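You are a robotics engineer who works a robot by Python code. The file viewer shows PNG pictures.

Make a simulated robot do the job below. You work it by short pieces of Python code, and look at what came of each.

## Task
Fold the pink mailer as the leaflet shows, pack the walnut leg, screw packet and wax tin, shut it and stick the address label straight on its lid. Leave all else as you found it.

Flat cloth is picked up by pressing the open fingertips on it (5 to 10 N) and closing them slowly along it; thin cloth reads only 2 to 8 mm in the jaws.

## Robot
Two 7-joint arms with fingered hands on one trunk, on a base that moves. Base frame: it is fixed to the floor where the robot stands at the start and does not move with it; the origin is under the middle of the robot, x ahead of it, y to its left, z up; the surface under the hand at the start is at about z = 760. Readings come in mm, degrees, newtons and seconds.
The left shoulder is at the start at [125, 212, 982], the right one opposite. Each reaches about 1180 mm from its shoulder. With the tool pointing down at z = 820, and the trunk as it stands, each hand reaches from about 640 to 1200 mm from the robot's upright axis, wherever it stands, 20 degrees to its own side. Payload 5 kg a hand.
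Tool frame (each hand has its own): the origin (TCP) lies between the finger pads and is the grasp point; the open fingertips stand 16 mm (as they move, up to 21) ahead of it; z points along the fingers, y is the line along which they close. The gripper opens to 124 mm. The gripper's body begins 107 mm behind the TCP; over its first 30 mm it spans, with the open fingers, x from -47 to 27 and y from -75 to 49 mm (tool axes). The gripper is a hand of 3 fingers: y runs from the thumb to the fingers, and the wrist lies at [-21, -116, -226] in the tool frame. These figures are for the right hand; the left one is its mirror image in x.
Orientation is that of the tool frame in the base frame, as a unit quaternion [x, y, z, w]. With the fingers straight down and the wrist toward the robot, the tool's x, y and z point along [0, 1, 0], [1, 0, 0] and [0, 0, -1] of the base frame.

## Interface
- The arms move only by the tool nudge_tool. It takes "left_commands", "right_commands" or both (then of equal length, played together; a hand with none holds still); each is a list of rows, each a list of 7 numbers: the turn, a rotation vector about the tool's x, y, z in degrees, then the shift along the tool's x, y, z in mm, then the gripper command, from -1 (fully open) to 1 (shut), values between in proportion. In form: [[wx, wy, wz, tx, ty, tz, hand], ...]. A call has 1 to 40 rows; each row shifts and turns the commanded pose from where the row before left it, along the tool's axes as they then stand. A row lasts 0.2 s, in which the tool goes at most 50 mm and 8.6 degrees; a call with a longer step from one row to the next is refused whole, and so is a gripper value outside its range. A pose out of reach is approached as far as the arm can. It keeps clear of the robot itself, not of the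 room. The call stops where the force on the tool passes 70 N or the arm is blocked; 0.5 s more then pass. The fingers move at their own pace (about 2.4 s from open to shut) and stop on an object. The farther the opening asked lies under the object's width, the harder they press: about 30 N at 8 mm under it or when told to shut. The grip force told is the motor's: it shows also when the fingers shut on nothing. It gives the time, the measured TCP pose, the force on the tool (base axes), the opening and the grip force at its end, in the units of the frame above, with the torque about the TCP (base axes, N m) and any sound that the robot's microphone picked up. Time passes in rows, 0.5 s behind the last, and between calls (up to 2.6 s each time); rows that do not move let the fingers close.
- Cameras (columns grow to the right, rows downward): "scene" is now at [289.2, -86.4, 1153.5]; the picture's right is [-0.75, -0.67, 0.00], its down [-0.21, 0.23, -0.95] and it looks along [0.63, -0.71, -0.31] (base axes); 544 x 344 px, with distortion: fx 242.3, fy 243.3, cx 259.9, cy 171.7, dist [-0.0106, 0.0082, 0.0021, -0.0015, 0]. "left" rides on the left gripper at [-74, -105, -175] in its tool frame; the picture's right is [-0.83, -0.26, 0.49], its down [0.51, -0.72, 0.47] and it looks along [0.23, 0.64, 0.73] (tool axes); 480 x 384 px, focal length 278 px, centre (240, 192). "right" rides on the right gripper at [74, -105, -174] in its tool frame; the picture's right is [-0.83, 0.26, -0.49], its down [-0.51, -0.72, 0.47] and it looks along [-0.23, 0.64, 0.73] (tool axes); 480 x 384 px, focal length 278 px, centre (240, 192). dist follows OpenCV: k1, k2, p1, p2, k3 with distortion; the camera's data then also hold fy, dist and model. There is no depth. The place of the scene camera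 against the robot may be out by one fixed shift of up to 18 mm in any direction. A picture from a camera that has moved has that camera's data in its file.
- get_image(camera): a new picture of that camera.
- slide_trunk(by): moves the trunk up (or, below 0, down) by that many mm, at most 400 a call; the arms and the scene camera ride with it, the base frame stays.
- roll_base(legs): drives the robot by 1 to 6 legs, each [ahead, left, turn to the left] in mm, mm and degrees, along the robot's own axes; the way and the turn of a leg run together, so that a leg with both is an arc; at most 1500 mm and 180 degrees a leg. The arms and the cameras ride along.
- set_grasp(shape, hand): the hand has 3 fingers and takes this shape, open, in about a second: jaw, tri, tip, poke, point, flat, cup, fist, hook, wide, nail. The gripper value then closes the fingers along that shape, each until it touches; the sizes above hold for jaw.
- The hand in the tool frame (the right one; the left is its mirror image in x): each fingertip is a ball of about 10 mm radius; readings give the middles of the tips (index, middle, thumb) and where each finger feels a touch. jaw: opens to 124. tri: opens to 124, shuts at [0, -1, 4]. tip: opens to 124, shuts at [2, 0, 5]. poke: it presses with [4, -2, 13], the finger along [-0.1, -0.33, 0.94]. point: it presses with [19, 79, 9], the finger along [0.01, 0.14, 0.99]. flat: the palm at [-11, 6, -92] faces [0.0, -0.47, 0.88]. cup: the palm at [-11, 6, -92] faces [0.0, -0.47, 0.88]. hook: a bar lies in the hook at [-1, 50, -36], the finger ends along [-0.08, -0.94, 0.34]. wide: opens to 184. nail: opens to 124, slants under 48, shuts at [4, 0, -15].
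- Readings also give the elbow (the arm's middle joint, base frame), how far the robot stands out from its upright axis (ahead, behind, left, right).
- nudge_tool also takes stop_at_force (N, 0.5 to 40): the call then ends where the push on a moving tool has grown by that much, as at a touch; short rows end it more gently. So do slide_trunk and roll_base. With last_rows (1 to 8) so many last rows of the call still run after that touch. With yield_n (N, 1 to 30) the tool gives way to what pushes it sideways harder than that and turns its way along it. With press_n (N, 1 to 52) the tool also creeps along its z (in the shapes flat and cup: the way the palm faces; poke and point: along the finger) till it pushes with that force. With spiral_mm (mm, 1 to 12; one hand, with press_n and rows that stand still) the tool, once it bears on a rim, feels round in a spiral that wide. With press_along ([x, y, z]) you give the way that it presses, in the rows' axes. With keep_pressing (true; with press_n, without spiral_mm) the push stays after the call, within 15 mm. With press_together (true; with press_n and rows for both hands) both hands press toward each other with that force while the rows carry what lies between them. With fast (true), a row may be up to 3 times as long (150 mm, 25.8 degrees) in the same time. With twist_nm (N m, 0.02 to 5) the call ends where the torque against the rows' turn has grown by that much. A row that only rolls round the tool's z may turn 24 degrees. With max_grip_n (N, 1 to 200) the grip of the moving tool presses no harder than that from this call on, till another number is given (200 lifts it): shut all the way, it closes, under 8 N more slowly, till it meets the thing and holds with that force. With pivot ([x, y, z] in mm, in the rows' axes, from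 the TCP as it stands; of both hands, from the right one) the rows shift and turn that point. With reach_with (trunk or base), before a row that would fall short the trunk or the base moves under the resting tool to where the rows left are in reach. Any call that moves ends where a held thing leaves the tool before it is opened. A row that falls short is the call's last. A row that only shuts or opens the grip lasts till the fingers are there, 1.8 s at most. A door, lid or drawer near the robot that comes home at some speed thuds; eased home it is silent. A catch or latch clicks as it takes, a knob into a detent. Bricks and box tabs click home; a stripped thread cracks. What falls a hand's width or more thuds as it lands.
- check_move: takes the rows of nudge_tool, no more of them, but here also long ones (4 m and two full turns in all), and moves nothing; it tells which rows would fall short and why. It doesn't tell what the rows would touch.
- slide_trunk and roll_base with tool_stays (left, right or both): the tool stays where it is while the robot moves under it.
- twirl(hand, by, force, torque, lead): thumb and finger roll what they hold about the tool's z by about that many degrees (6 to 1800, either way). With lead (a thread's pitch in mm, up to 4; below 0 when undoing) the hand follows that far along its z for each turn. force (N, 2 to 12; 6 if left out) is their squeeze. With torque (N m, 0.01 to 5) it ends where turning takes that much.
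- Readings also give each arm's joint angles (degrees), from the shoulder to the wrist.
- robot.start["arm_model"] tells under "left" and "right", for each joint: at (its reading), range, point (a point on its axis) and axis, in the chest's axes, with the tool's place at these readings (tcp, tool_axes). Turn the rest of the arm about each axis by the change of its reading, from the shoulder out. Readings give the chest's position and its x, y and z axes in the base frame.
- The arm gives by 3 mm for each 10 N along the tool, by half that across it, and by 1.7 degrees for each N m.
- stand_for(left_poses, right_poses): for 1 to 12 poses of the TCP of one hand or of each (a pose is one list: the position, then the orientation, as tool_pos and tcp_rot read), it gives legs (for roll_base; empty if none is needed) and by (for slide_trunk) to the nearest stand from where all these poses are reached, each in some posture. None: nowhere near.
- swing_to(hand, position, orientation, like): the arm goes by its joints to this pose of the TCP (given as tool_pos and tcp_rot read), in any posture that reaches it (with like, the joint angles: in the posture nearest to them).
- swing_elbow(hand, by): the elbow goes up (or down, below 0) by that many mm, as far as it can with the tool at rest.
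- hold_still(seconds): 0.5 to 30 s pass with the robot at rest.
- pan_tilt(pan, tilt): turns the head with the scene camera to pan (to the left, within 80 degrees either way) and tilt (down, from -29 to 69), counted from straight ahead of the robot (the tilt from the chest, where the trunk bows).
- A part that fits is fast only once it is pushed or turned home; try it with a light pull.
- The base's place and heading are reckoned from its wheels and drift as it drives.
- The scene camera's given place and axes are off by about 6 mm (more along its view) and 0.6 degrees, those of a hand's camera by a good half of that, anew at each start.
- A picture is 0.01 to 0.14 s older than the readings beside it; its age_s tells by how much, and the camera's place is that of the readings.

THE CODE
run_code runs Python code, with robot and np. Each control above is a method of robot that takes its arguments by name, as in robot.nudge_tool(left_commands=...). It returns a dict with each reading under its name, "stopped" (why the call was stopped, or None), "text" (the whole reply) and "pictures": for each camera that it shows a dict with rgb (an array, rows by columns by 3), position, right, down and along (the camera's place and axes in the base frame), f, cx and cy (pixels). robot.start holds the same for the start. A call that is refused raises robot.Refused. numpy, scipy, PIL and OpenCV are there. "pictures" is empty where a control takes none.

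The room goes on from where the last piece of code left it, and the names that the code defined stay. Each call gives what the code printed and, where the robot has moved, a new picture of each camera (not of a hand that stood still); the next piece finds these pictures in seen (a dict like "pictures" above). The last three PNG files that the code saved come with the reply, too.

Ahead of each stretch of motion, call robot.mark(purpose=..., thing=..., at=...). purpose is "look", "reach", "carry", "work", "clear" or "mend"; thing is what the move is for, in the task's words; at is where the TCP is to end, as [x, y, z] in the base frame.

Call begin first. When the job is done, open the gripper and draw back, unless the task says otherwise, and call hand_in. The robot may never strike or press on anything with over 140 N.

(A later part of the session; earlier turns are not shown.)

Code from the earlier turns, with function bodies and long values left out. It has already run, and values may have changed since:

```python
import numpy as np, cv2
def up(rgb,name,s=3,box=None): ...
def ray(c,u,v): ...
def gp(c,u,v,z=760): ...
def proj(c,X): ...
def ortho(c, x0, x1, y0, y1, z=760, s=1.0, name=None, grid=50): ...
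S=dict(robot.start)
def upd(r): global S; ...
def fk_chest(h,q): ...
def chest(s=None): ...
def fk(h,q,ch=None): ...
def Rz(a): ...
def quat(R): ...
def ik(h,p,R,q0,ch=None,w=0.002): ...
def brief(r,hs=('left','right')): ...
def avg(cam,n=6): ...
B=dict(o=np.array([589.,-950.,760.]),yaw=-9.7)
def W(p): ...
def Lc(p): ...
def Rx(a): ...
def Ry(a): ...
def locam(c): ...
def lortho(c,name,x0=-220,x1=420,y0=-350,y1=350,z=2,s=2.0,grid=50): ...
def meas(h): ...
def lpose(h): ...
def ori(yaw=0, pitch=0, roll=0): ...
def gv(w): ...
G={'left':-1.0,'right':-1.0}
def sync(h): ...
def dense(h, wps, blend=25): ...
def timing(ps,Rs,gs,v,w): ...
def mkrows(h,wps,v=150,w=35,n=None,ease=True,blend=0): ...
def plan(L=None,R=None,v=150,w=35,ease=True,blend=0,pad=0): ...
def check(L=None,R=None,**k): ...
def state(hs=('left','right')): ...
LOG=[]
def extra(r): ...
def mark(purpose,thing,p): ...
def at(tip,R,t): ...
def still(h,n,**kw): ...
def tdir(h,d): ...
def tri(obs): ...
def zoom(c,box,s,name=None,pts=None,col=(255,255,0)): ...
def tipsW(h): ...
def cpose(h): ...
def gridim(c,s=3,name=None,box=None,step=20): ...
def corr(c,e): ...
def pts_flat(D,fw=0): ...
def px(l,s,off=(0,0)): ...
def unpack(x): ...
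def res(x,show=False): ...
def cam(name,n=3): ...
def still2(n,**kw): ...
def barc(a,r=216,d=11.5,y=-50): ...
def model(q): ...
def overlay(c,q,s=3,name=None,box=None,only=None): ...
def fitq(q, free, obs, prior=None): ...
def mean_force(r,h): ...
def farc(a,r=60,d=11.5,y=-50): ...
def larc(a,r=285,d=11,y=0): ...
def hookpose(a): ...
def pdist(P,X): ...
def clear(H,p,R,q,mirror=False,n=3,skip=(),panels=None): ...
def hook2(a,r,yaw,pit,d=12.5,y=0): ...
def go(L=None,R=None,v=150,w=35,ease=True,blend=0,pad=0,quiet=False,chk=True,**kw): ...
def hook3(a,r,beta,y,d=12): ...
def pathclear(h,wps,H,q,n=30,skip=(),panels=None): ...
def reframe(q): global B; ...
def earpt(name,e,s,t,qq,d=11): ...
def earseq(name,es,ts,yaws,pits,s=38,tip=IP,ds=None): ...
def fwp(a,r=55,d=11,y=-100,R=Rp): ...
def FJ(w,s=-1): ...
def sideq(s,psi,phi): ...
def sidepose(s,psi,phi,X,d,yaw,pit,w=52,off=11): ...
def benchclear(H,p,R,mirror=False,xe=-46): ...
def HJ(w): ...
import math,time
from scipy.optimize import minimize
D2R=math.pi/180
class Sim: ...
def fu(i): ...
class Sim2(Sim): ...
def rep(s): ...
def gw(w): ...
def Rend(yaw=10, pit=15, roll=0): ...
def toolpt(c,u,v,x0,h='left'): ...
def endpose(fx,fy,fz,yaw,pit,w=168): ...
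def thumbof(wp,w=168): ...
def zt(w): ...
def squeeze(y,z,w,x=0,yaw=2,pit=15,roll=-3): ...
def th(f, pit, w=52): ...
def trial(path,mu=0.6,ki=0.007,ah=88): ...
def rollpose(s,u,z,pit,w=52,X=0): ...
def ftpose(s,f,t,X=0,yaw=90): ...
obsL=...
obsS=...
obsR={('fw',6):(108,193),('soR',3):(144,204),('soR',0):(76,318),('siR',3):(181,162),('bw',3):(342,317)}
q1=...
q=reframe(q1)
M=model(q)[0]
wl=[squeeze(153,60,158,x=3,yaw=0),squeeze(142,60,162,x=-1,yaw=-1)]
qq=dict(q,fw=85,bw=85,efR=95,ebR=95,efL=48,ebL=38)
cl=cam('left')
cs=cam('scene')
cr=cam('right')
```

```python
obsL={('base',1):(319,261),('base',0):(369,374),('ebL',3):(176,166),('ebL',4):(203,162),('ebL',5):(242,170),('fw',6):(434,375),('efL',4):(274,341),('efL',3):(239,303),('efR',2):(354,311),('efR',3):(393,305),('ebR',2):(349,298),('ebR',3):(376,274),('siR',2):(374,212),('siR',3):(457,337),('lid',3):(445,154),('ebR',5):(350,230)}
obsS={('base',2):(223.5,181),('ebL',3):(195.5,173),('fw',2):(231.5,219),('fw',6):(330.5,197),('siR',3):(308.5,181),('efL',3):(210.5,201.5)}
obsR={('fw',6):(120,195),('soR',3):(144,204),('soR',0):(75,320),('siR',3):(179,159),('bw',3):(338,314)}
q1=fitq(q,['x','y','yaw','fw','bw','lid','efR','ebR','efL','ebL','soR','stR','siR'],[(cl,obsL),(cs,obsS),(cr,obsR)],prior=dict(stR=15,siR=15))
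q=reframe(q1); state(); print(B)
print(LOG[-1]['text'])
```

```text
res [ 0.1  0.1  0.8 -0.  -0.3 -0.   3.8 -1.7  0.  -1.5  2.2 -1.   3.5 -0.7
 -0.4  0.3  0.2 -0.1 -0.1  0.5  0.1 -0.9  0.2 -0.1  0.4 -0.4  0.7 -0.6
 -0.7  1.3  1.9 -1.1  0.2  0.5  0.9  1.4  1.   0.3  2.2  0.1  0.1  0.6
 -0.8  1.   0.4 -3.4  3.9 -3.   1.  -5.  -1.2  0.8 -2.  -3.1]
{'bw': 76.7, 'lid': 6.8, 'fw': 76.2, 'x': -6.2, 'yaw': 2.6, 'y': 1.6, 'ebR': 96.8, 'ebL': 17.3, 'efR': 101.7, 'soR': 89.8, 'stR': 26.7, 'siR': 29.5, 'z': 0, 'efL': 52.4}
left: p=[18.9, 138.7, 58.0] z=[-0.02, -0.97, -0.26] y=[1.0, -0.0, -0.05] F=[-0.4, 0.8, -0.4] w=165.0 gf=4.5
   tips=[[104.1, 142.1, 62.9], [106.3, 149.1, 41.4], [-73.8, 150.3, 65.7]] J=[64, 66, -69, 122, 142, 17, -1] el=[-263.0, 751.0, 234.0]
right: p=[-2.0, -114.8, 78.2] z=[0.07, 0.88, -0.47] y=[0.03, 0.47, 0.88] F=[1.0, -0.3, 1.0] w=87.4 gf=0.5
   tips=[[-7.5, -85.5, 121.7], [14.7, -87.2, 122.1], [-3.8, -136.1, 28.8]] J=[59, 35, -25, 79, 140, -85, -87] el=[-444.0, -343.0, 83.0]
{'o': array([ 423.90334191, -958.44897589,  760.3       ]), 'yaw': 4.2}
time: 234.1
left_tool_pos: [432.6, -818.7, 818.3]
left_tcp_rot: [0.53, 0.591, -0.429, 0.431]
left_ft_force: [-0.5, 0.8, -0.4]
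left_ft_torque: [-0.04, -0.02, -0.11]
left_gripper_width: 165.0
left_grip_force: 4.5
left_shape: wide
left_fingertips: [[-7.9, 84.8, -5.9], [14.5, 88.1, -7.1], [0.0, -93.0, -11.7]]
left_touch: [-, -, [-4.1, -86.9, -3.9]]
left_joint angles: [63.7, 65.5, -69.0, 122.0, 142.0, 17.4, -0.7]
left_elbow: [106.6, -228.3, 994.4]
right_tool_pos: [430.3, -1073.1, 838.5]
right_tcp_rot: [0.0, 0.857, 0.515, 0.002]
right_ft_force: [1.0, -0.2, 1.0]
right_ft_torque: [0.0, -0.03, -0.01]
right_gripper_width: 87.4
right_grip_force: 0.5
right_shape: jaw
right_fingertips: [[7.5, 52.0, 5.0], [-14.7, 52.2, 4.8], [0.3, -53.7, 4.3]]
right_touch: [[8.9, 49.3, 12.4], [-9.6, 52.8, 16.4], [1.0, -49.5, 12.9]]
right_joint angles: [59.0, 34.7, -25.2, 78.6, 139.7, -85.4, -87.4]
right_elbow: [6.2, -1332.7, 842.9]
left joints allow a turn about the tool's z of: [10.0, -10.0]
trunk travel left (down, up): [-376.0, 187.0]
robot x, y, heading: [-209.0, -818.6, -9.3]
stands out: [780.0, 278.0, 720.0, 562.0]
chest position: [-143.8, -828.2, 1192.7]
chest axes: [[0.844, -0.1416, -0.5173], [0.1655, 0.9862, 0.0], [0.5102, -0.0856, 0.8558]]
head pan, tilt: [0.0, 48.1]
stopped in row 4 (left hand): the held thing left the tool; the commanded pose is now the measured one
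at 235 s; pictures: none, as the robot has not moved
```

```python
G['left']=gw(134)
r=still('left',6,max_grip_n=60); print(S['left_fingertips']); state(('right',))
```

```text
t 243.2 stopped None
left: p=[18.7, 138.8, 57.9] z=[-0.02, -0.97, -0.26] y=[1.0, -0.0, -0.05] F=[-0.6, 0.3, 0.0] w=165.0 gf=6.0
   tips=[[103.9, 142.1, 62.8], [106.1, 149.1, 41.3], [-74.0, 150.3, 65.6]] J=[64, 66, -69, 122, 142, 17, -1] el=[-263.0, 751.0, 234.0]
  >> left_mean force: [-0.27, 0.96, 0.0]
  >> left_touch: [-, -, [-4.2, -87.7, -4.1]]
  >> right_mean force: [0.21, -0.93, 0.31]
  >> right_touch: [[8.6, 49.4, 13.0], -, [1.5, -49.2, 13.1]]
  >> left joints allow a turn about the tool's z of: [10.0, -10.0]
[[-7.9, 84.8, -5.9], [14.5, 88.1, -7.1], [0.0, -93.0, -11.7]]
right: p=[-2.0, -114.8, 78.2] z=[0.07, 0.88, -0.47] y=[0.03, 0.47, 0.88] F=[-0.3, -0.3, -0.2] w=87.4 gf=0.5
   tips=[[-7.5, -85.5, 121.7], [14.7, -87.2, 122.1], [-3.8, -136.1, 28.8]] J=[59, 35, -25, 79, 140, -85, -87] el=[-444.0, -343.0, 83.0]
at 243 s; pictures: scene
```

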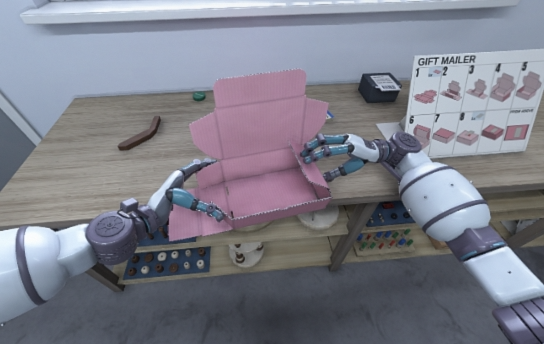

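```python
def tipsW(w):
    # (y,z) of index tip, thumb tip, thumb knuckle in the wide shape
    z=zt(w); sl_=np.radians(np.interp(w,[124,143,168,184],[10,20,35,60]))
    tt=np.array([-w/2-11.5,z]); return np.array([w/2+10,z]),tt,tt+26*np.array([np.sin(sl_),-np.cos(sl_)])
class Sq:
    def __init__(s,ke=0.0017,kw=0.0065,h=61):
        s.x=np.array([76.,76.5,55,17,0,0]); s.p=[21,12]; s.ke,s.kw,s.h=ke,kw,h; s.N=[0]*3; s.P=None
    def balls(s,P):
        X,Y,yaw,w=P; c,sn=math.cos(yaw*D2R),math.sin(yaw*D2R); out=[]
        for (y,z),r in zip(tipsW(w),(11,12,13)): z*=0.966; out.append((X+y*c-z*sn,Y-y*sn-z*c,r))
        return out
    def con(s,x,Bs):
        out=[]
        for k,(bx,by,r) in enumerate(Bs):
            sg=1 if k==0 else -1; a=x[1] if k==0 else x[0]; e=(x[3] if k==0 else x[2])*D2R
            dx=(79+s.h/math.tan(a*D2R))-sg*(bx-x[4]); dy=by-(123+x[5])
            l=dx*math.sin(e)+dy*math.cos(e); n=-dx*math.cos(e)+dy*math.sin(e)
            if l>=0: out.append((r-n,l))
            elif dy<=0: out.append((r+dx,dy-r*e))
            else: out.append((r-math.hypot(dx,dy),-r*(e-math.atan2(dy,-dx))))
        return out
    def en(s,x,Bs,c0,N):
        K=1000*D2R; sm=lambda v,e:math.sqrt(v*v+e*e)
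        U=0.5*K*(s.kw*((x[0]-69)**2+(x[1]-71)**2)+s.ke*((x[2]-s.p[0])**2+(x[3]-s.p[1])**2))+K*0.03*(sm(x[0]-s.x[0],.02)+sm(x[1]-s.x[1],.02))
        U+=0.3*sm(x[4]-s.x[4],.02)+0.8*sm(x[5]-s.x[5],.02)+0.5*0.8*min(0,x[5])**2
        for (pen,l),c,n in zip(s.con(x,Bs),c0,N):
            if pen>0: U+=0.5*2.0*pen*pen
            if n>0: U+=0.3*n*sm(l-c[1],.02)
        return U
    def go(s,P):
        P=np.array(P,float)
        if s.P is None: s.P=P
        n=max(1,int(np.max(np.abs(P-s.P)*[1,1,1.6,0.5])/1.0)); P0=s.P
        for i in range(1,n+1):
            Pi=P0+(P-P0)*i/n; Bs=s.balls(Pi); c0=s.con(s.x,s.balls(s.P)); N=s.N; x=s.x
            for it in range(2):
                x=minimize(lambda y:s.en(y,Bs,c0,N),x,method='BFGS',options=dict(gtol=5e-3,maxiter=60)).x
                N=[2.0*max(0,c[0]) for c in s.con(x,Bs)]
            s.x,s.N,s.P=x,N,Pi; s.p=[max(p,0.62*(v-20)) for p,v in zip(s.p,x[2:4])]
        return s
    def __repr__(s): return f"af,ab,ef,eb,b,c={s.x.round(0)} N={np.round(s.N,1)} l={[round(c[1]) for c in s.con(s.x,s.balls(s.P))]}"
P0=(19.5,138.7,0,158)
print(Sq().go(P0), np.round(Sq().balls(P0)))
t0=time.time()
for pre in[(8,130,-5,166),(8,134,-8,166),(8,136,-12,168),(8,128,-8,170),(8,138,-5,164)]:
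    s=Sq().go(P0).go((14,138,pre[2]/2,pre[3])).go(pre); print(pre,'\n  ',s)
    for w in(146,134,122): s.go(pre[:3]+(w,)); print('  ',w,s)
print(time.time()-t0)
```

```text
af,ab,ef,eb,b,c=[76. 77. 47. 23. 13. -1.] N=[0.7 2.1 0. ] l=[22, 24, 48] [[108. 146.  11.]
 [-71. 146.  12.]
 [-58. 168.  13.]]
(8, 130, -5, 166) 
   af,ab,ef,eb,b,c=[76. 77. 33. 35. 13. -2.] N=[1.6 1.1 0.6] l=[27, 6, 32]
   146 af,ab,ef,eb,b,c=[82. 81. 22. 62. 20. -4.] N=[2.3 2.1 0.2] l=[25, 2, 27]
   134 af,ab,ef,eb,b,c=[82. 82. 18. 78. 28. -4.] N=[2.  1.5 0. ] l=[34, 0, 25]
   122 af,ab,ef,eb,b,c=[82. 81. 19. 86. 35. -3.] N=[1.6 0.9 0. ] l=[45, -3, 22]
(8, 134, -8, 166) 
   af,ab,ef,eb,b,c=[76. 77. 29. 32. 15. -1.] N=[0.9 0.9 0.5] l=[35, 4, 30]
   146 af,ab,ef,eb,b,c=[79. 79. 19. 59. 25. -2.] N=[1.6 1.7 0. ] l=[37, 1, 26]
   134 af,ab,ef,eb,b,c=[79. 79. 18. 72. 32. -2.] N=[1.5 1.3 0. ] l=[44, -2, 23]
   122 af,ab,ef,eb,b,c=[79. 79. 20. 79. 39. -2.] N=[1.3 0.9 0. ] l=[54, -4, 20]
(8, 136, -12, 168) 
   af,ab,ef,eb,b,c=[76. 77. 26. 29. 17. -1.] N=[0.6 0.7 0.5] l=[45, 0, 26]
   146 af,ab,ef,eb,b,c=[77. 77. 18. 57. 29. -1.] N=[1.2 1.3 0. ] l=[47, -4, 21]
   134 af,ab,ef,eb,b,c=[78. 77. 19. 67. 35. -1.] N=[1.2 1.1 0. ] l=[53, -6, 19]
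   122 af,ab,ef,eb,b,c=[78. 77. 20. 75. 42. -1.] N=[1.1 0.9 0. ] l=[62, -8, 16]
(8, 128, -8, 170) 
   af,ab,ef,eb,b,c=[76. 77. 33. 33. 15. -2.] N=[1.2 0.6 1.1] l=[31, -1, 24]
   146 af,ab,ef,eb,b,c=[80. 79. 21. 67. 25. -3.] N=[1.9 1.3 0.3] l=[32, -6, 20]
   134 af,ab,ef,eb,b,c=[80. 79. 19. 79. 31. -3.] N=[1.7 1.1 0. ] l=[40, -8, 18]
   122 af,ab,ef,eb,b,c=[80. 79. 20. 85. 38. -2.] N=[1.4 0.8 0. ] l=[51, -10, 15]
(8, 138, -5, 164) 
   af,ab,ef,eb,b,c=[76. 77. 31. 28. 11. -1.] N=[0.8 0.3 0.4] l=[33, 14, 39]
   146 af,ab,ef,eb,b,c=[80. 79. 28. 53. 19. -3.] N=[1.7 2.1 0. ] l=[32, 9, 34]
   134 af,ab,ef,eb,b,c=[80. 80. 24. 68. 27. -3.] N=[1.6 1.7 0. ] l=[39, 7, 31]
   122 af,ab,ef,eb,b,c=[80. 80. 22. 77. 34. -3.] N=[1.4 1.2 0. ] l=[49, 5, 29]
2.531190872192383
at 243 s; pictures: none, as the robot has not moved
```

```python
def balls(s,P):
    X,Y,yaw,w=P; c,sn=math.cos(yaw*D2R),math.sin(yaw*D2R); out=[]; it,tt,tk=tipsW(w)
    for (y,z),r in zip((it,tt,tt+(tk-tt)*.2,tt+(tk-tt)*.45,tk),(11,12,12,12,13)): z*=0.966; out.append((X+y*c-z*sn,Y-y*sn-z*c,r))
    return out
Sq.balls=balls
def SQ():
    s=Sq(); s.N=[0]*5; return s
t0=time.time()
for pre in[(8,124,0,170),(8,128,0,168),(8,122,3,170),(8,125,6,170),(8,120,0,174),(8,130,4,166),(8,118,-3,174)]:
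    s=SQ().go(P0).go((14,134,pre[2]/2,pre[3])).go(pre); print(pre,'\n  ',s)
    for w in(156,146,136): s.go(pre[:3]+(w,)); print('  ',w,s)
print(time.time()-t0)
```

```text
(8, 124, 0, 170) 
   af,ab,ef,eb,b,c=[76. 79. 41. 21.  8. -2.] N=[1.6 0.8 0.4 0.  0.8] l=[13, 10, 16, 22, 36]
   156 af,ab,ef,eb,b,c=[86. 87. 33. 21.  8. -4.] N=[2.6 1.9 1.2 0.2 0. ] l=[9, 7, 12, 18, 32]
   146 af,ab,ef,eb,b,c=[92. 92. 28. 19.  8. -5.] N=[3.2 2.5 1.4 0.1 0. ] l=[6, 4, 9, 16, 29]
   136 af,ab,ef,eb,b,c=[98. 98. 24. 16.  8. -5.] N=[3.7 2.8 1.6 0.  0. ] l=[4, 3, 8, 14, 28]
(8, 128, 0, 168) 
   af,ab,ef,eb,b,c=[76. 78. 39. 23.  7. -2.] N=[1.5 0.8 0.3 0.  0.5] l=[15, 14, 19, 25, 39]
   156 af,ab,ef,eb,b,c=[82. 84. 38. 26.  7. -4.] N=[2.4 2.4 0.7 0.  0. ] l=[13, 11, 16, 23, 36]
   146 af,ab,ef,eb,b,c=[87. 89. 39. 27.  7. -6.] N=[3.1 3.5 0.6 0.  0. ] l=[11, 10, 15, 21, 34]
   136 af,ab,ef,eb,b,c=[91. 93. 42. 30.  7. -8.] N=[3.9 4.7 0.4 0.  0. ] l=[10, 9, 14, 20, 32]
(8, 122, 3, 170) 
   af,ab,ef,eb,b,c=[76. 79. 45. 15.  4. -2.] N=[1.5 1.  0.5 0.  0.6] l=[6, 15, 20, 26, 40]
   156 af,ab,ef,eb,b,c=[85. 86. 40. 13.  4. -5.] N=[2.3 2.7 1.2 0.  0. ] l=[3, 10, 15, 21, 35]
   146 af,ab,ef,eb,b,c=[92. 92. 35. 10.  5. -5.] N=[2.9 3.2 1.4 0.  0. ] l=[1, 7, 12, 18, 32]
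   136 af,ab,ef,eb,b,c=[98. 97. 30.  6.  5. -6.] N=[3.4 3.3 1.6 0.  0. ] l=[0, 5, 9, 16, 29]
(8, 125, 6, 170) 
   af,ab,ef,eb,b,c=[76. 77. 45. 12.  1. -1.] N=[0.8 0.  0.  0.  0.9] l=[3, 23, 28, 35, 49]
   156 af,ab,ef,eb,b,c=[77. 82. 60. 10. -2. -3.] N=[1.7 2.8 0.  0.  0. ] l=[1, 23, 28, 33, 46]
   146 af,ab,ef,eb,b,c=[79. 84. 74.  9. -5. -3.] N=[1.8 2.6 0.  0.  0. ] l=[-2, 24, 28, 32, 42]
   136 af,ab,ef,eb,b,c=[ 79.  84.  85.  10. -11.  -3.] N=[1.2 2.2 0.  0.  0. ] l=[-5, 32, 34, 37, 43]
(8, 120, 0, 174) 
   af,ab,ef,eb,b,c=[76. 78. 47. 18.  7. -3.] N=[1.4 0.6 0.3 0.  1.3] l=[11, 7, 13, 19, 33]
   156 af,ab,ef,eb,b,c=[89. 88. 32. 16.  7. -5.] N=[2.6 1.8 1.1 0.3 0.6] l=[5, 2, 7, 14, 28]
   146 af,ab,ef,eb,b,c=[95. 94. 26. 12.  8. -5.] N=[3.2 2.  1.3 0.4 0.5] l=[3, 0, 5, 11, 25]
   136 af,ab,ef,eb,b,c=[100.  99.  21.   8.   8.  -5.] N=[3.6 2.  1.5 0.5 0.3] l=[1, -2, 3, 9, 23]
(8, 130, 4, 166) 
   af,ab,ef,eb,b,c=[76. 77. 41. 17.  2. -2.] N=[1.3 0.6 0.2 0.  0.3] l=[10, 24, 29, 35, 49]
   156 af,ab,ef,eb,b,c=[77. 81. 54. 17.  0. -3.] N=[1.7 2.5 0.  0.  0. ] l=[8, 24, 28, 34, 47]
   146 af,ab,ef,eb,b,c=[79. 84. 67. 15. -3. -3.] N=[2.  2.6 0.  0.  0. ] l=[5, 24, 27, 32, 43]
   136 af,ab,ef,eb,b,c=[80. 84. 79. 12. -8. -3.] N=[1.5 2.3 0.  0.  0. ] l=[3, 30, 32, 36, 43]
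(8, 118, -3, 174) 
   af,ab,ef,eb,b,c=[78. 80. 43. 24. 11. -3.] N=[1.7 0.3 0.3 0.1 1.8] l=[15, -1, 4, 10, 24]
   156 af,ab,ef,eb,b,c=[89. 90. 29. 21. 11. -5.] N=[3.1 0.2 1.5 0.7 1. ] l=[8, -5, 0, 7, 21]
   146 af,ab,ef,eb,b,c=[94. 96. 24. 16. 11. -5.] N=[3.6 0.  1.9 1.1 0.8] l=[5, -7, -2, 5, 19]
   136 af,ab,ef,eb,b,c=[ 98. 101.  20.  12.  11.  -5.] N=[3.9 0.  2.  1.5 0.4] l=[2, -8, -3, 3, 17]
3.7297520637512207
at 243 s; pictures: none, as the robot has not moved
```

```python
sync('left'); G['left']=gw(171)
Rq=Rend(0,15,-2)
r=go(L=[([15,134,57],Rq,gw(171)),([11,123,56],Rq,gw(171))],v=22,w=15,pad=1,max_grip_n=60); print(S['left_fingertips'])
G['left']=gw(149)
r=still('left',2,max_grip_n=60); print(S['left_fingertips']); state(('right',))
cl=cam('left'); cs=cam('scene'); cr=cam('right')
qq=dict(q,fw=88,bw=88,efR=92,ebR=92,efL=35,ebL=20)
overlay(cl,qq,2,'l.png'); overlay(cs,qq,4,'s.png',(130,50,360,240)); overlay(cr,qq,2,'r.png')
```

```text
left err [-0.8 -0.8 -0.7] ang 0.4
t 246.9 stopped None
left: p=[10.2, 122.2, 55.3] z=[-0.01, -0.97, -0.26] y=[1.0, 0.0, -0.04] F=[-0.9, 2.0, -0.4] w=170.2 gf=0.0
   tips=[[105.6, 133.1, 62.5], [105.1, 138.7, 40.8], [-87.9, 135.9, 62.3]] J=[64, 64, -70, 123, 142, 20, -2] el=[-256.0, 741.0, 225.0]
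  >> left_touch: [-, -, [-2.5, -92.8, -7.0]]
  >> right_touch: [[9.2, 50.4, 13.3], [-10.5, 53.5, 16.1], [1.0, -50.3, 11.4]]
  >> left joints allow a turn about the tool's z of: [10.0, -20.0]
[[-7.8, 95.1, -12.9], [14.6, 95.5, -12.7], [0.5, -98.2, -14.4]]
t 248.0 stopped None
left: p=[9.7, 123.2, 55.8] z=[-0.01, -0.97, -0.26] y=[1.0, 0.0, -0.04] F=[-1.6, 4.6, 0.6] w=156.5 gf=4.9
   tips=[[93.1, 126.3, 62.3], [95.5, 131.1, 39.2], [-81.1, 130.7, 60.8]] J=[64, 64, -70, 123, 142, 20, -2] el=[-257.0, 744.0, 227.0]
  >> left_mean force: [-1.48, 3.04, 1.07]
  >> left_touch: [[-9.2, 76.2, -1.9], -, [-3.8, -88.1, 0.1]]
  >> right_mean force: [0.9, -2.52, 0.88]
  >> right_touch: [[9.1, 49.5, 12.8], [-9.9, 53.6, 16.4], [1.4, -50.2, 12.1]]
  >> left joints allow a turn about the tool's z of: [10.0, -20.0]
[[-8.6, 83.1, -5.2], [14.9, 86.3, -4.0], [0.5, -90.9, -8.0]]
right: p=[-1.6, -114.1, 77.4] z=[0.08, 0.88, -0.47] y=[0.03, 0.47, 0.88] F=[0.3, -3.7, 0.9] w=87.9 gf=0.1
   tips=[[-6.6, -83.6, 122.5], [15.2, -86.6, 121.3], [-3.3, -136.6, 27.9]] J=[59, 35, -25, 79, 140, -85, -87] el=[-444.0, -343.0, 83.0]
at 249 s; pictures: scene, left, l.png, s.png, r.png
```

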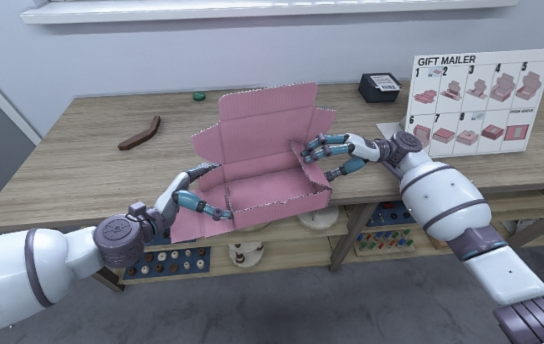

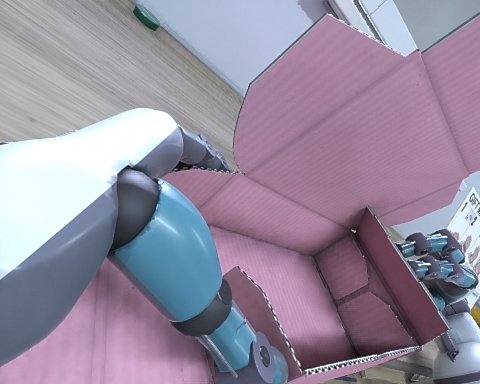

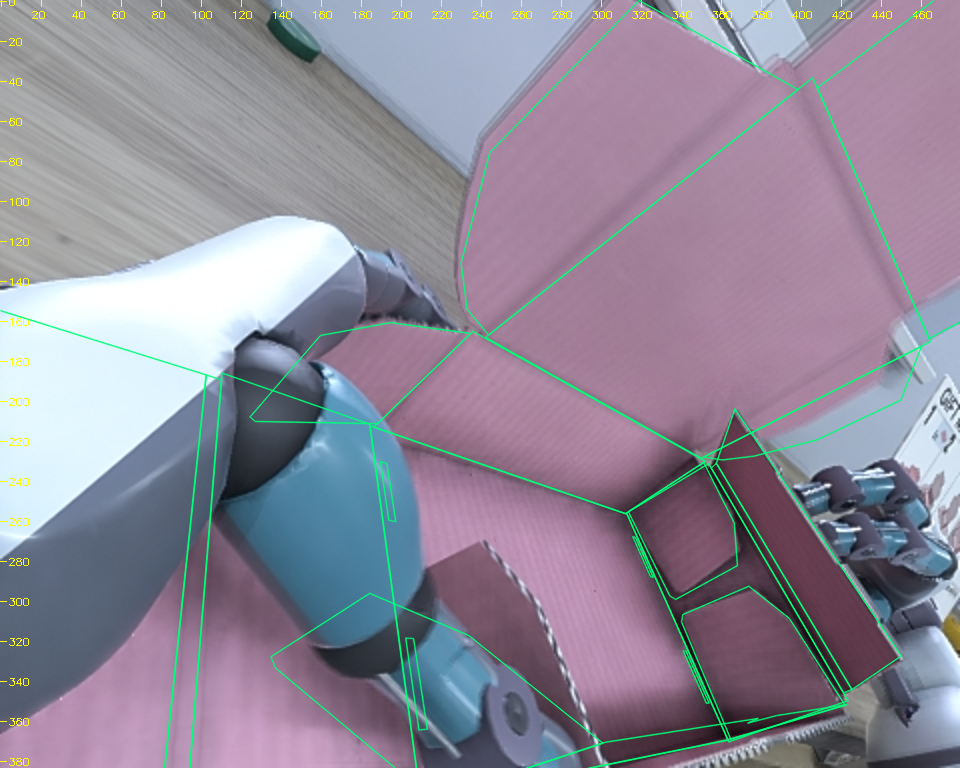

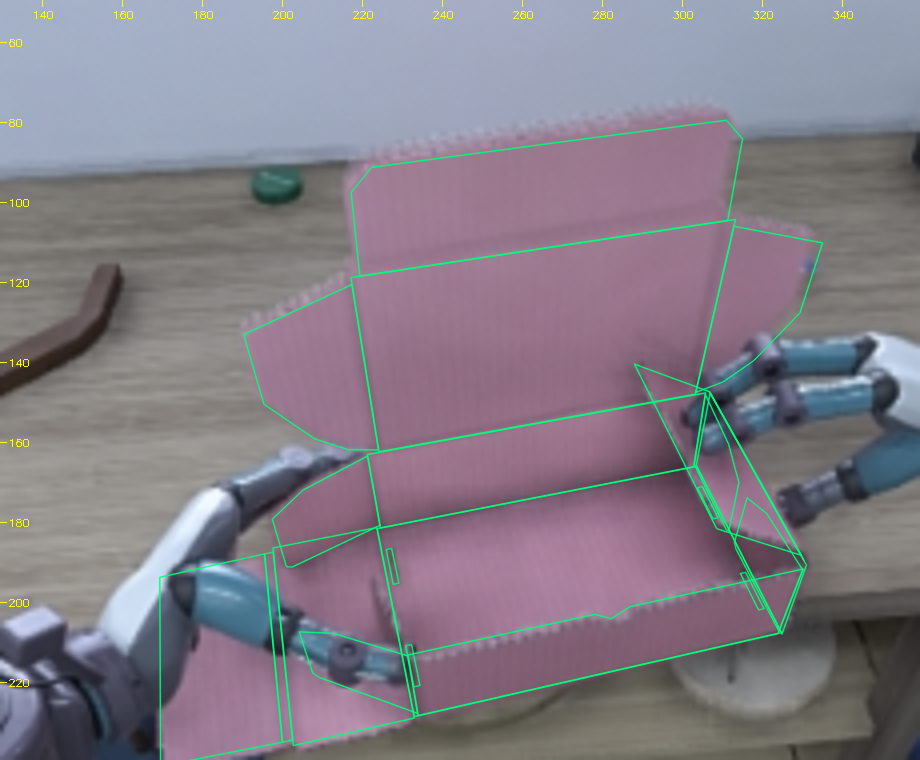

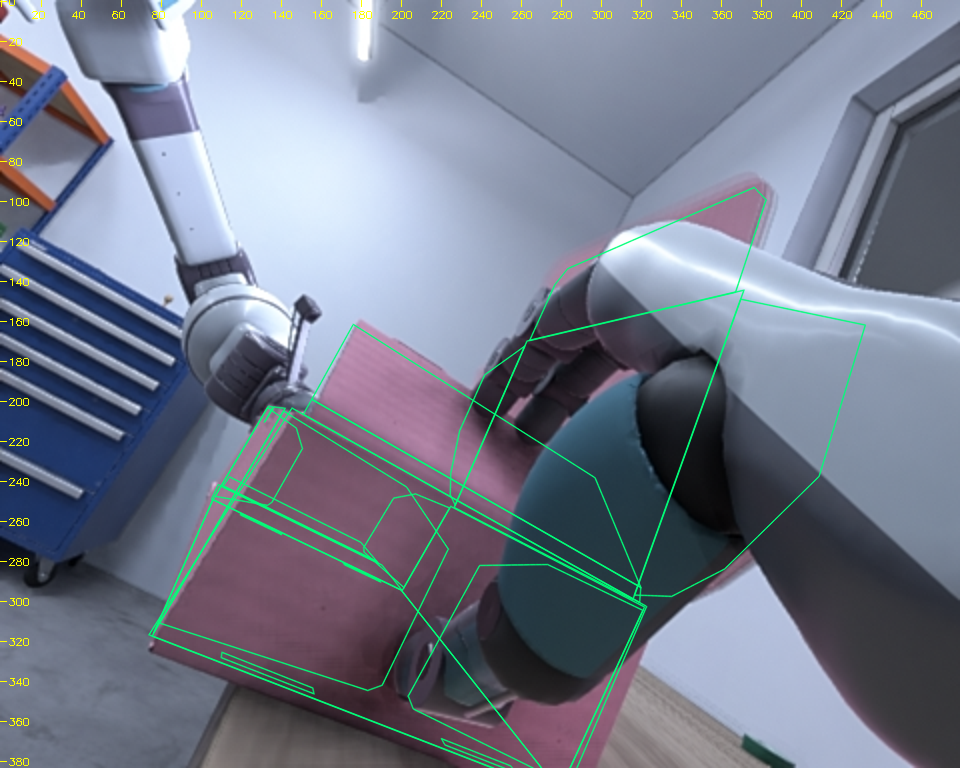

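```python
cl=cam('left'); cs=cam('scene'); cr=cam('right')
gridim(cl,3,'l.png',(170,130,470,384)); gridim(cs,6,'s.png',(160,130,340,245)); gridim(cr,3,'r.png',(60,140,380,384))
```

```text
at 249 s; pictures: l.png, s.png, r.png
```

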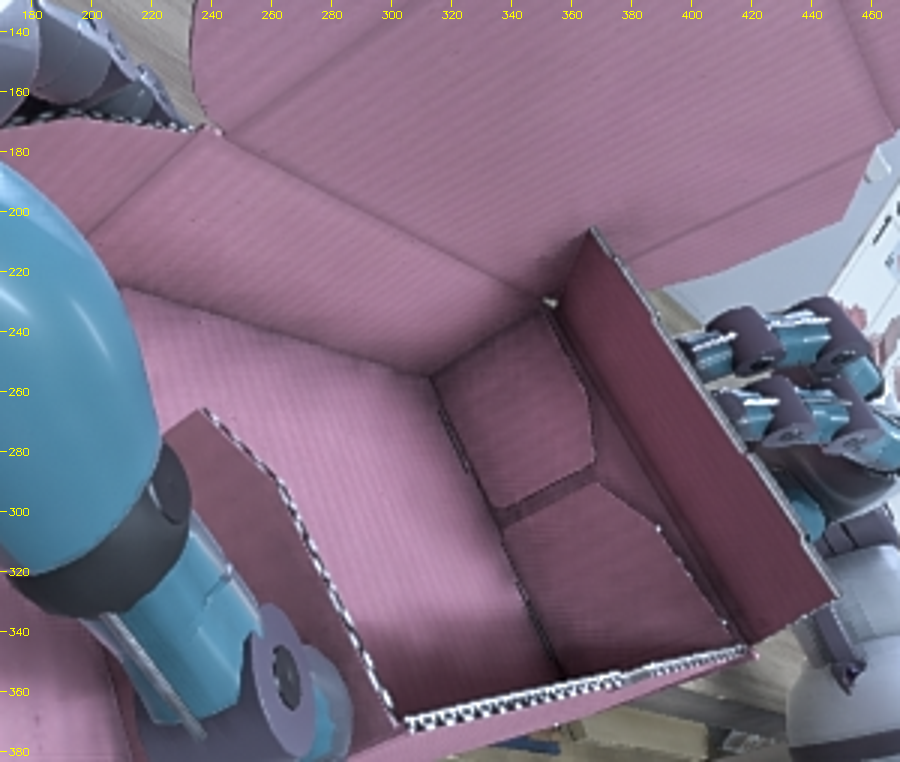

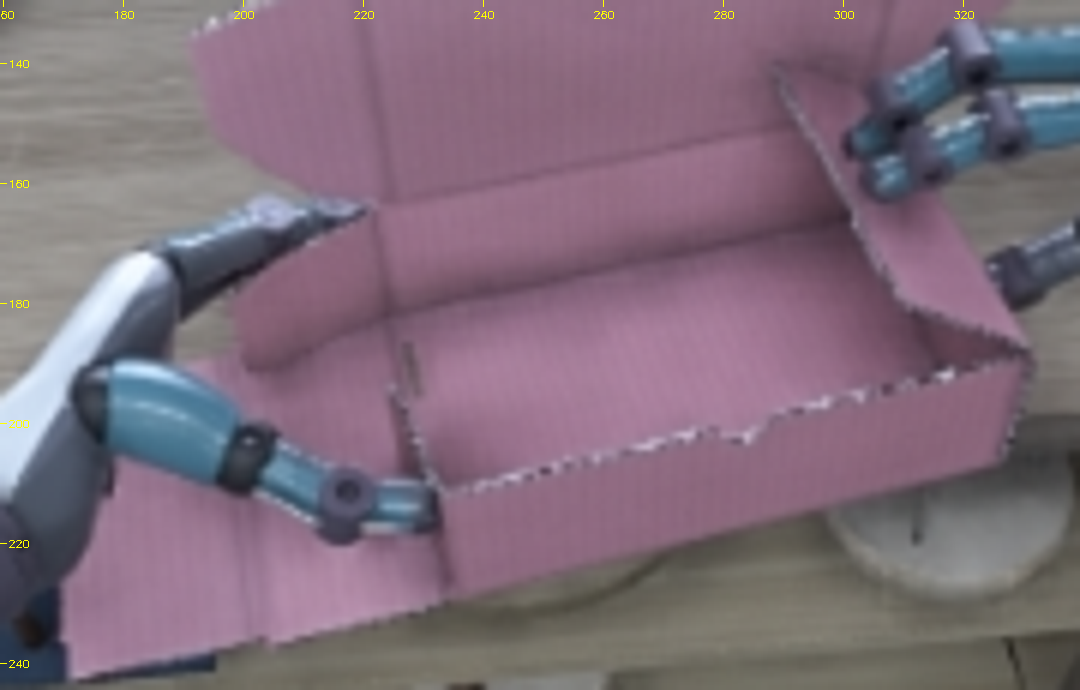

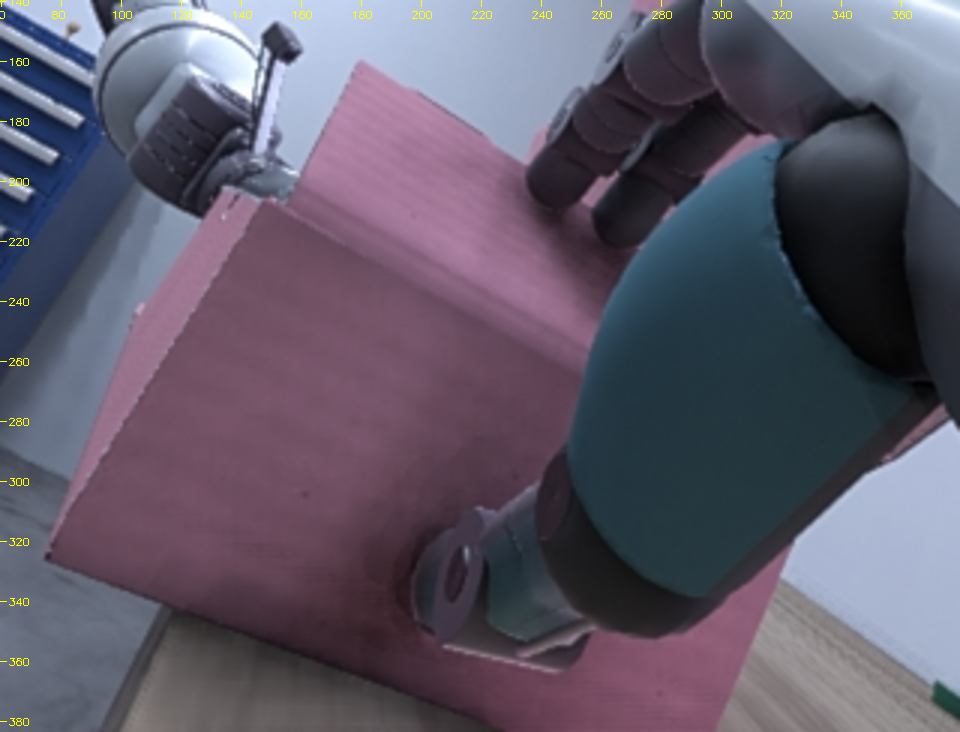

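```python
obsL={('base',1):(313,255),('ebL',4):(196,167),('ebL',5):(237,172),('fw',6):(418,346),('fw',2):(303,371),('efL',4):(263,289),('efL',3):(238,266),('efR',2):(338,305),('efR',3):(369,291),('efR',4):(389,305),('ebR',2):(338,299),('ebR',3):(368,283),('siR',2):(367,206),('siR',3):(449,328),('lid',3):(467,174),('ebR',5):(351,232)}
obsS={('base',2):(224.5,182.5),('ebL',3):(198.5,178),('fw',2):(233.5,211.5),('fw',6):(330,189),('siR',3):(309,179),('efL',3):(224.5,193.5),('base',0):(326,206),('base',3):(234.5,229.5)}
obsR={('soR',3):(144,206),('soR',0):(76,325),('siR',3):(179,160),('fw',2):(134,202)}
q1=fitq(dict(q,fw=90,bw=90,efL=80),['x','y','yaw','fw','bw','lid','efR','ebR','efL','ebL','soR','stR','siR'],[(cl,obsL),(cs,obsS),(cr,obsR)],prior=dict(stR=15,siR=15))
q=reframe(q1); state(); print(B)
M=model(q)[0]
for k in('fw','bw','efR','ebR','soR','stR','siR','lid','duR'): print(k,M[k].round(1).tolist())
```

```text
res [-1.2  0.1 -0.8  0.  -0.6 -0.1  1.1 -0.6  2.6 -1.3  1.2  0.2 -0.5 -2.1
 -0.3  0.6  0.1 -1.1  0.4 -0.4 -0.4 -0.3  0.4  0.7  0.1 -0.9  0.2 -1.7
 -0.5  0.4 -0.2 -1.   0.  -0.2 -0.3  2.5  0.   1.2  1.2  0.7  3.7  1.8
  0.   0.3  0.3  0.8  0.7 -0.2  3.9 -1.2 -1.8 -4.3 -1.5  0.3 -0.6  0.3]
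{'bw': 90.3, 'lid': 6.2, 'fw': 90.7, 'x': -1.3, 'yaw': 1.1, 'y': -3.4, 'ebR': 84.9, 'ebL': 17.5, 'efR': 92.1, 'soR': 85.6, 'stR': 29.2, 'siR': 31.5, 'z': 0, 'efL': 81.8}
left: p=[13.5, 126.3, 55.8] z=[-0.03, -0.97, -0.26] y=[1.0, -0.02, -0.04] F=[-1.5, 4.7, 0.6] w=156.5 gf=4.9
   tips=[[96.9, 127.8, 62.3], [99.3, 132.6, 39.2], [-77.2, 135.6, 60.8]] J=[64, 64, -70, 123, 142, 20, -2] el=[-241.0, 753.0, 227.0]
right: p=[-2.4, -110.7, 77.4] z=[0.09, 0.88, -0.47] y=[0.04, 0.47, 0.88] F=[0.3, -3.7, 0.9] w=87.9 gf=0.1
   tips=[[-6.8, -80.1, 122.5], [14.9, -83.5, 121.3], [-4.5, -133.1, 27.9]] J=[59, 35, -25, 79, 140, -85, -87] el=[-449.0, -331.0, 83.0]
{'o': array([ 422.85584296, -961.93505477,  760.3       ]), 'yaw': 5.300000000000001}
fw [[-79.0, -123.0, 1.0], [-79.0, 123.0, 1.0], [-78.1, 123.0, 76.0], [-78.1, 11.0, 76.0], [-78.2, 0.0, 67.0], [-78.1, -11.0, 76.0], [-78.1, -123.0, 76.0]]
bw [[79.0, -123.0, 1.0], [79.0, 123.0, 1.0], [78.6, 123.0, 76.5], [78.6, -123.0, 76.5]]
efR [[-79.0, -123.0, 4.0], [-9.0, -120.4, 4.1], [-5.0, -120.3, 7.1], [-4.4, -120.3, 57.1], [-29.2, -121.2, 70.4], [-78.1, -123.0, 75.0]]
ebR [[79.0, -123.0, 4.0], [9.3, -129.2, 4.6], [5.3, -129.6, 7.6], [5.0, -129.6, 57.6], [29.8, -127.4, 70.7], [78.6, -123.0, 75.0]]
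soR [[-80.0, -125.5, 1.0], [80.0, -125.5, 1.0], [80.0, -131.3, 76.8], [-80.0, -131.3, 76.8]]
stR [[-76.0, -131.3, 76.8], [76.0, -131.3, 76.8], [76.0, -128.7, 82.5], [-76.0, -128.7, 82.5]]
siR [[-76.0, -128.7, 82.5], [76.0, -128.7, 82.5], [73.5, -67.5, 123.3], [-73.5, -67.5, 123.3]]
lid [[78.6, -115.0, 77.0], [78.6, 115.0, 77.0], [61.3, 115.0, 229.0], [61.3, -115.0, 229.0]]
duR [[78.4, -115.0, 79.0], [77.7, -135.0, 84.9], [75.8, -155.0, 101.8], [71.2, -180.0, 141.6], [64.6, -180.0, 200.2], [61.8, -115.0, 224.0]]
at 249 s; pictures: none, as the robot has not moved
```

```python
r=robot.get_image(camera='right'); print(r['text'][:1500])
```

```text
taken
at 249 s; pictures: none, as the robot has not moved
```

```python
sync('right')
wps=[]
for f,t in[((47,112),(-13,40)),((51,101),(-13,56))]:
    wp,w,pit=ftpose(-1,f,t,X=-3); wps.append(wp); print(wp[0].round(),round(w),round(pit))
pathclear('right',wps+[ftpose(-1,(56,55),(-12,60),X=-3)[0]],HJ(56),q,n=8,panels=('lid','du','tk','bw','fw'))
mark('work','pink mailer: roll right inner wall over',wps[-1][0])
r=go(R=wps,v=40,w=22,pad=2,max_grip_n=40); state(('left',)); print(S['right_fingertips'],S['left_fingertips'])
```

```text
[  -7. -112.   79.] 73 50
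[  -7. -109.   82.] 58 35
0.0:43m2/duR L39 z22 | 0.7:42mmcp/duR L50 z34 | 1.4:39palm/duR L72 z40 | 2.0:37palm/duR L103 z46 | 2.3:30palm2/duR L135 z46 | 2.5:25palm2/duR L169 z47 | 2.8:25palm2/duR L205 z49 | 3.0:24wb/duR L243 z44
right err [ 1.  -5.1 -1.4] ang 17.2
t 250.5 stopped stopped in row 5 (left hand): the held thing left the tool; the commanded pose is now the measured one
right: p=[-5.5, -114.3, 80.9] z=[0.02, 0.79, -0.61] y=[0.01, 0.61, 0.79] F=[0.2, -2.0, 1.8] w=63.6 gf=0.1
   tips=[[-12.7, -85.4, 109.1], [10.5, -85.3, 111.5], [-4.8, -138.5, 44.5]] J=[63, 37, -29, 80, 134, -88, -84] el=[-433.0, -348.0, 104.0]
  >> left_touch: [-, -, [-1.4, -82.2, 3.2]]
  >> right_touch: [[10.7, 38.7, 14.7], -, [-1.7, -36.9, 11.9]]
  >> right joints allow a turn about the tool's z of: [270.0, -100.0]
  >> stopped in row 5 (left hand): the held thing left the tool; the commanded pose is now the measured one
left: p=[13.5, 127.2, 55.5] z=[-0.04, -0.97, -0.26] y=[1.0, -0.03, -0.04] F=[-0.4, 2.2, 0.8] w=149.2 gf=0.1
   tips=[[97.7, 126.8, 61.3], [97.4, 131.8, 37.6], [-71.3, 134.3, 59.9]] J=[64, 64, -70, 122, 142, 19, -2] el=[-240.0, 754.0, 228.0]
[[7.8, 39.9, 5.5], [-15.4, 42.2, 4.5], [-1.2, -43.6, 3.2]] [[-8.6, 83.9, -4.1], [15.6, 84.5, -2.9], [0.4, -85.0, -4.9]]
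at 250 s; pictures: scene, right, left
```

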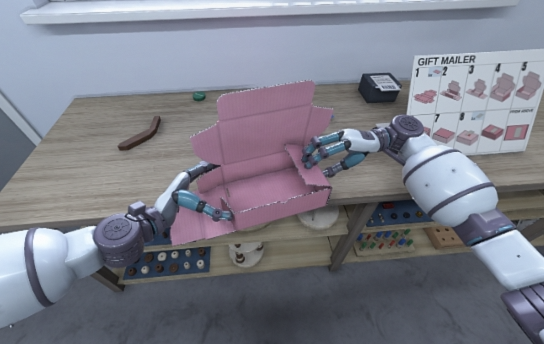

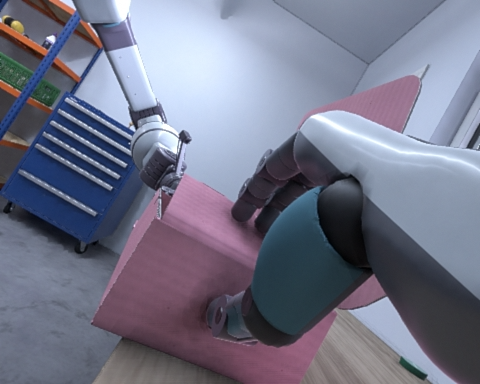

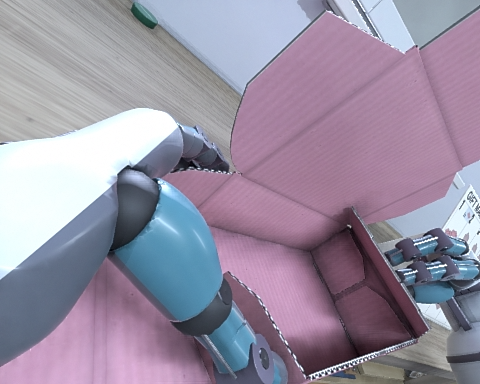

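```python
cl=cam('left'); cs=cam('scene')
qq=dict(q,**sideq(-1,88,72))
overlay(cl,qq,3,'l.png',(150,100,480,384)); overlay(cs,qq,4,'s.png',(130,60,360,250))
```

```text
at 250 s; pictures: l.png, s.png
```

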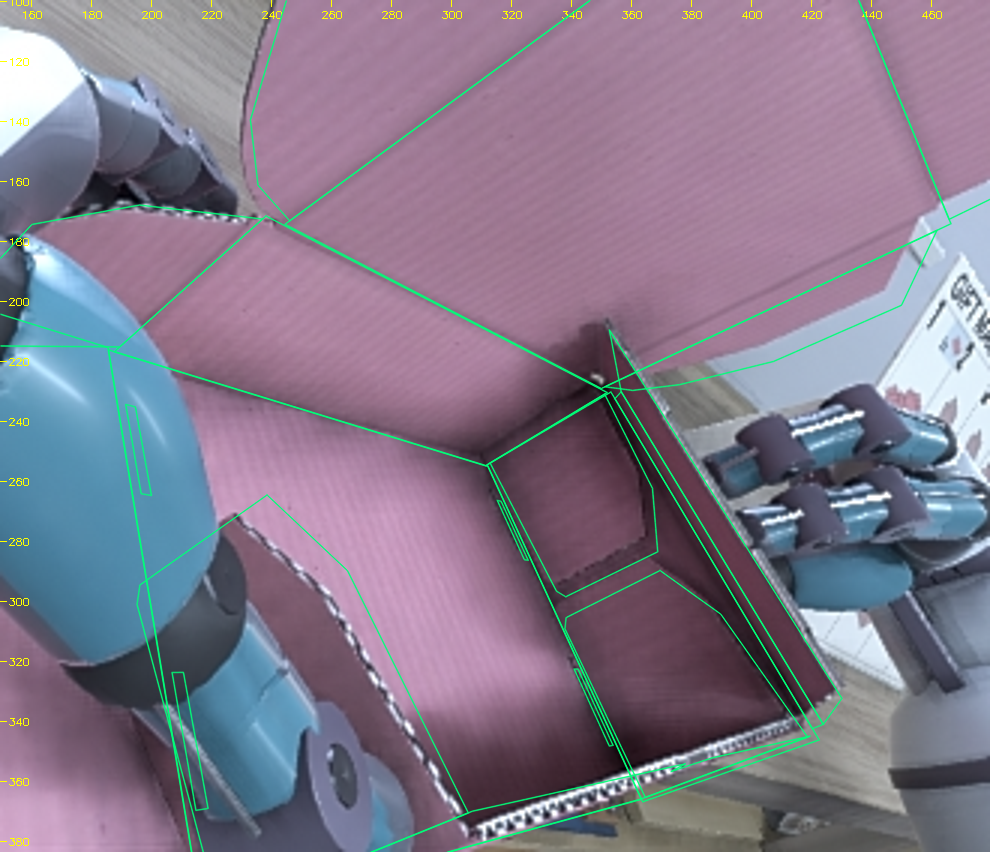

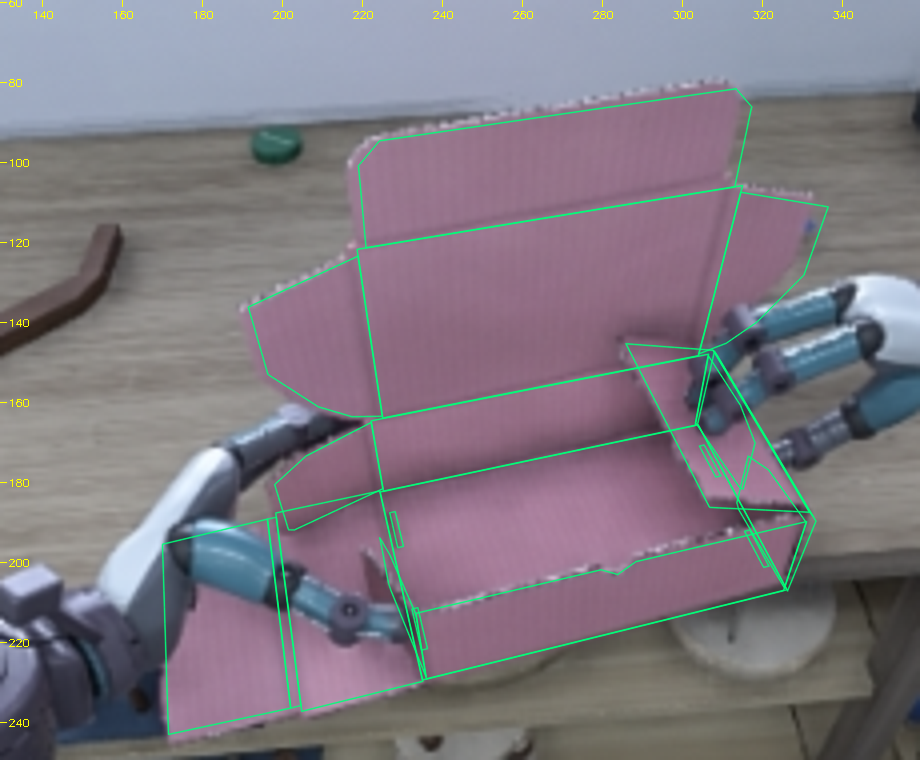

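```python
sync('right'); sync('left')
wps=[]
for f,t in[((51,100),(-12,56)),((56,87),(-12,62)),((60,72),(-12,64)),((57,55),(-11.5,56))]:
    wp,w,pit=ftpose(-1,f,t,X=-2); wps.append(wp); print(wp[0].round(),round(w),round(pit))
mark('work','pink mailer: roll right inner wall over',wps[-1][0])
r=go(R=wps,v=40,w=22,pad=2,blend=0.15); state(('left',)); print(S['right_fingertips'])
cl=cam('left'); cs=cam('scene')
qq=dict(q,**sideq(-1,89,125))
overlay(cl,qq,3,'l.png',(150,100,480,384),only=['base','si','so']); overlay(cs,qq,4,'s.png',(130,60,360,250))
```

```text
[  -6. -109.   82.] 56 35
[  -6. -105.   79.] 52 20
[  -6. -102.   73.] 52 6
[  -6. -103.   60.] 48 -1
right err [ 0.9  0.4 -0.8] ang 0.3
t 254.2 stopped None
right: p=[-4.6, -102.3, 59.4] z=[-0.0, -0.02, -1.0] y=[0.0, 1.0, -0.02] F=[0.0, -2.8, 3.9] w=44.6 gf=2.3
   tips=[[-12.8, -73.8, 54.7], [10.6, -71.1, 53.3], [-4.5, -135.5, 57.1]] J=[80, 42, -48, 99, 93, -86, -59] el=[-377.0, -387.0, 192.0]
  >> left_mean force: [-0.3, 1.53, 0.05]
  >> left_touch: [-, -, [-1.8, -81.2, 2.5]]
  >> right_mean force: [0.36, -2.95, 2.99]
  >> right_touch: [-, [-21.1, 27.6, 15.1], [-0.3, -24.3, 3.0]]
  >> right joints allow a turn about the tool's z of: [140.0, -130.0]
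left: p=[13.4, 127.7, 55.5] z=[-0.04, -0.97, -0.26] y=[1.0, -0.03, -0.04] F=[-1.0, 1.8, 0.8] w=149.8 gf=0.1
   tips=[[97.6, 127.3, 61.3], [97.4, 132.3, 37.6], [-71.4, 134.7, 59.9]] J=[64, 64, -70, 122, 142, 19, -2] el=[-239.0, 751.0, 228.0]
[[8.2, 28.6, 4.2], [-15.2, 31.3, 5.4], [-0.1, -33.2, 3.0]]
at 254 s; pictures: scene, right, l.png, s.png
```

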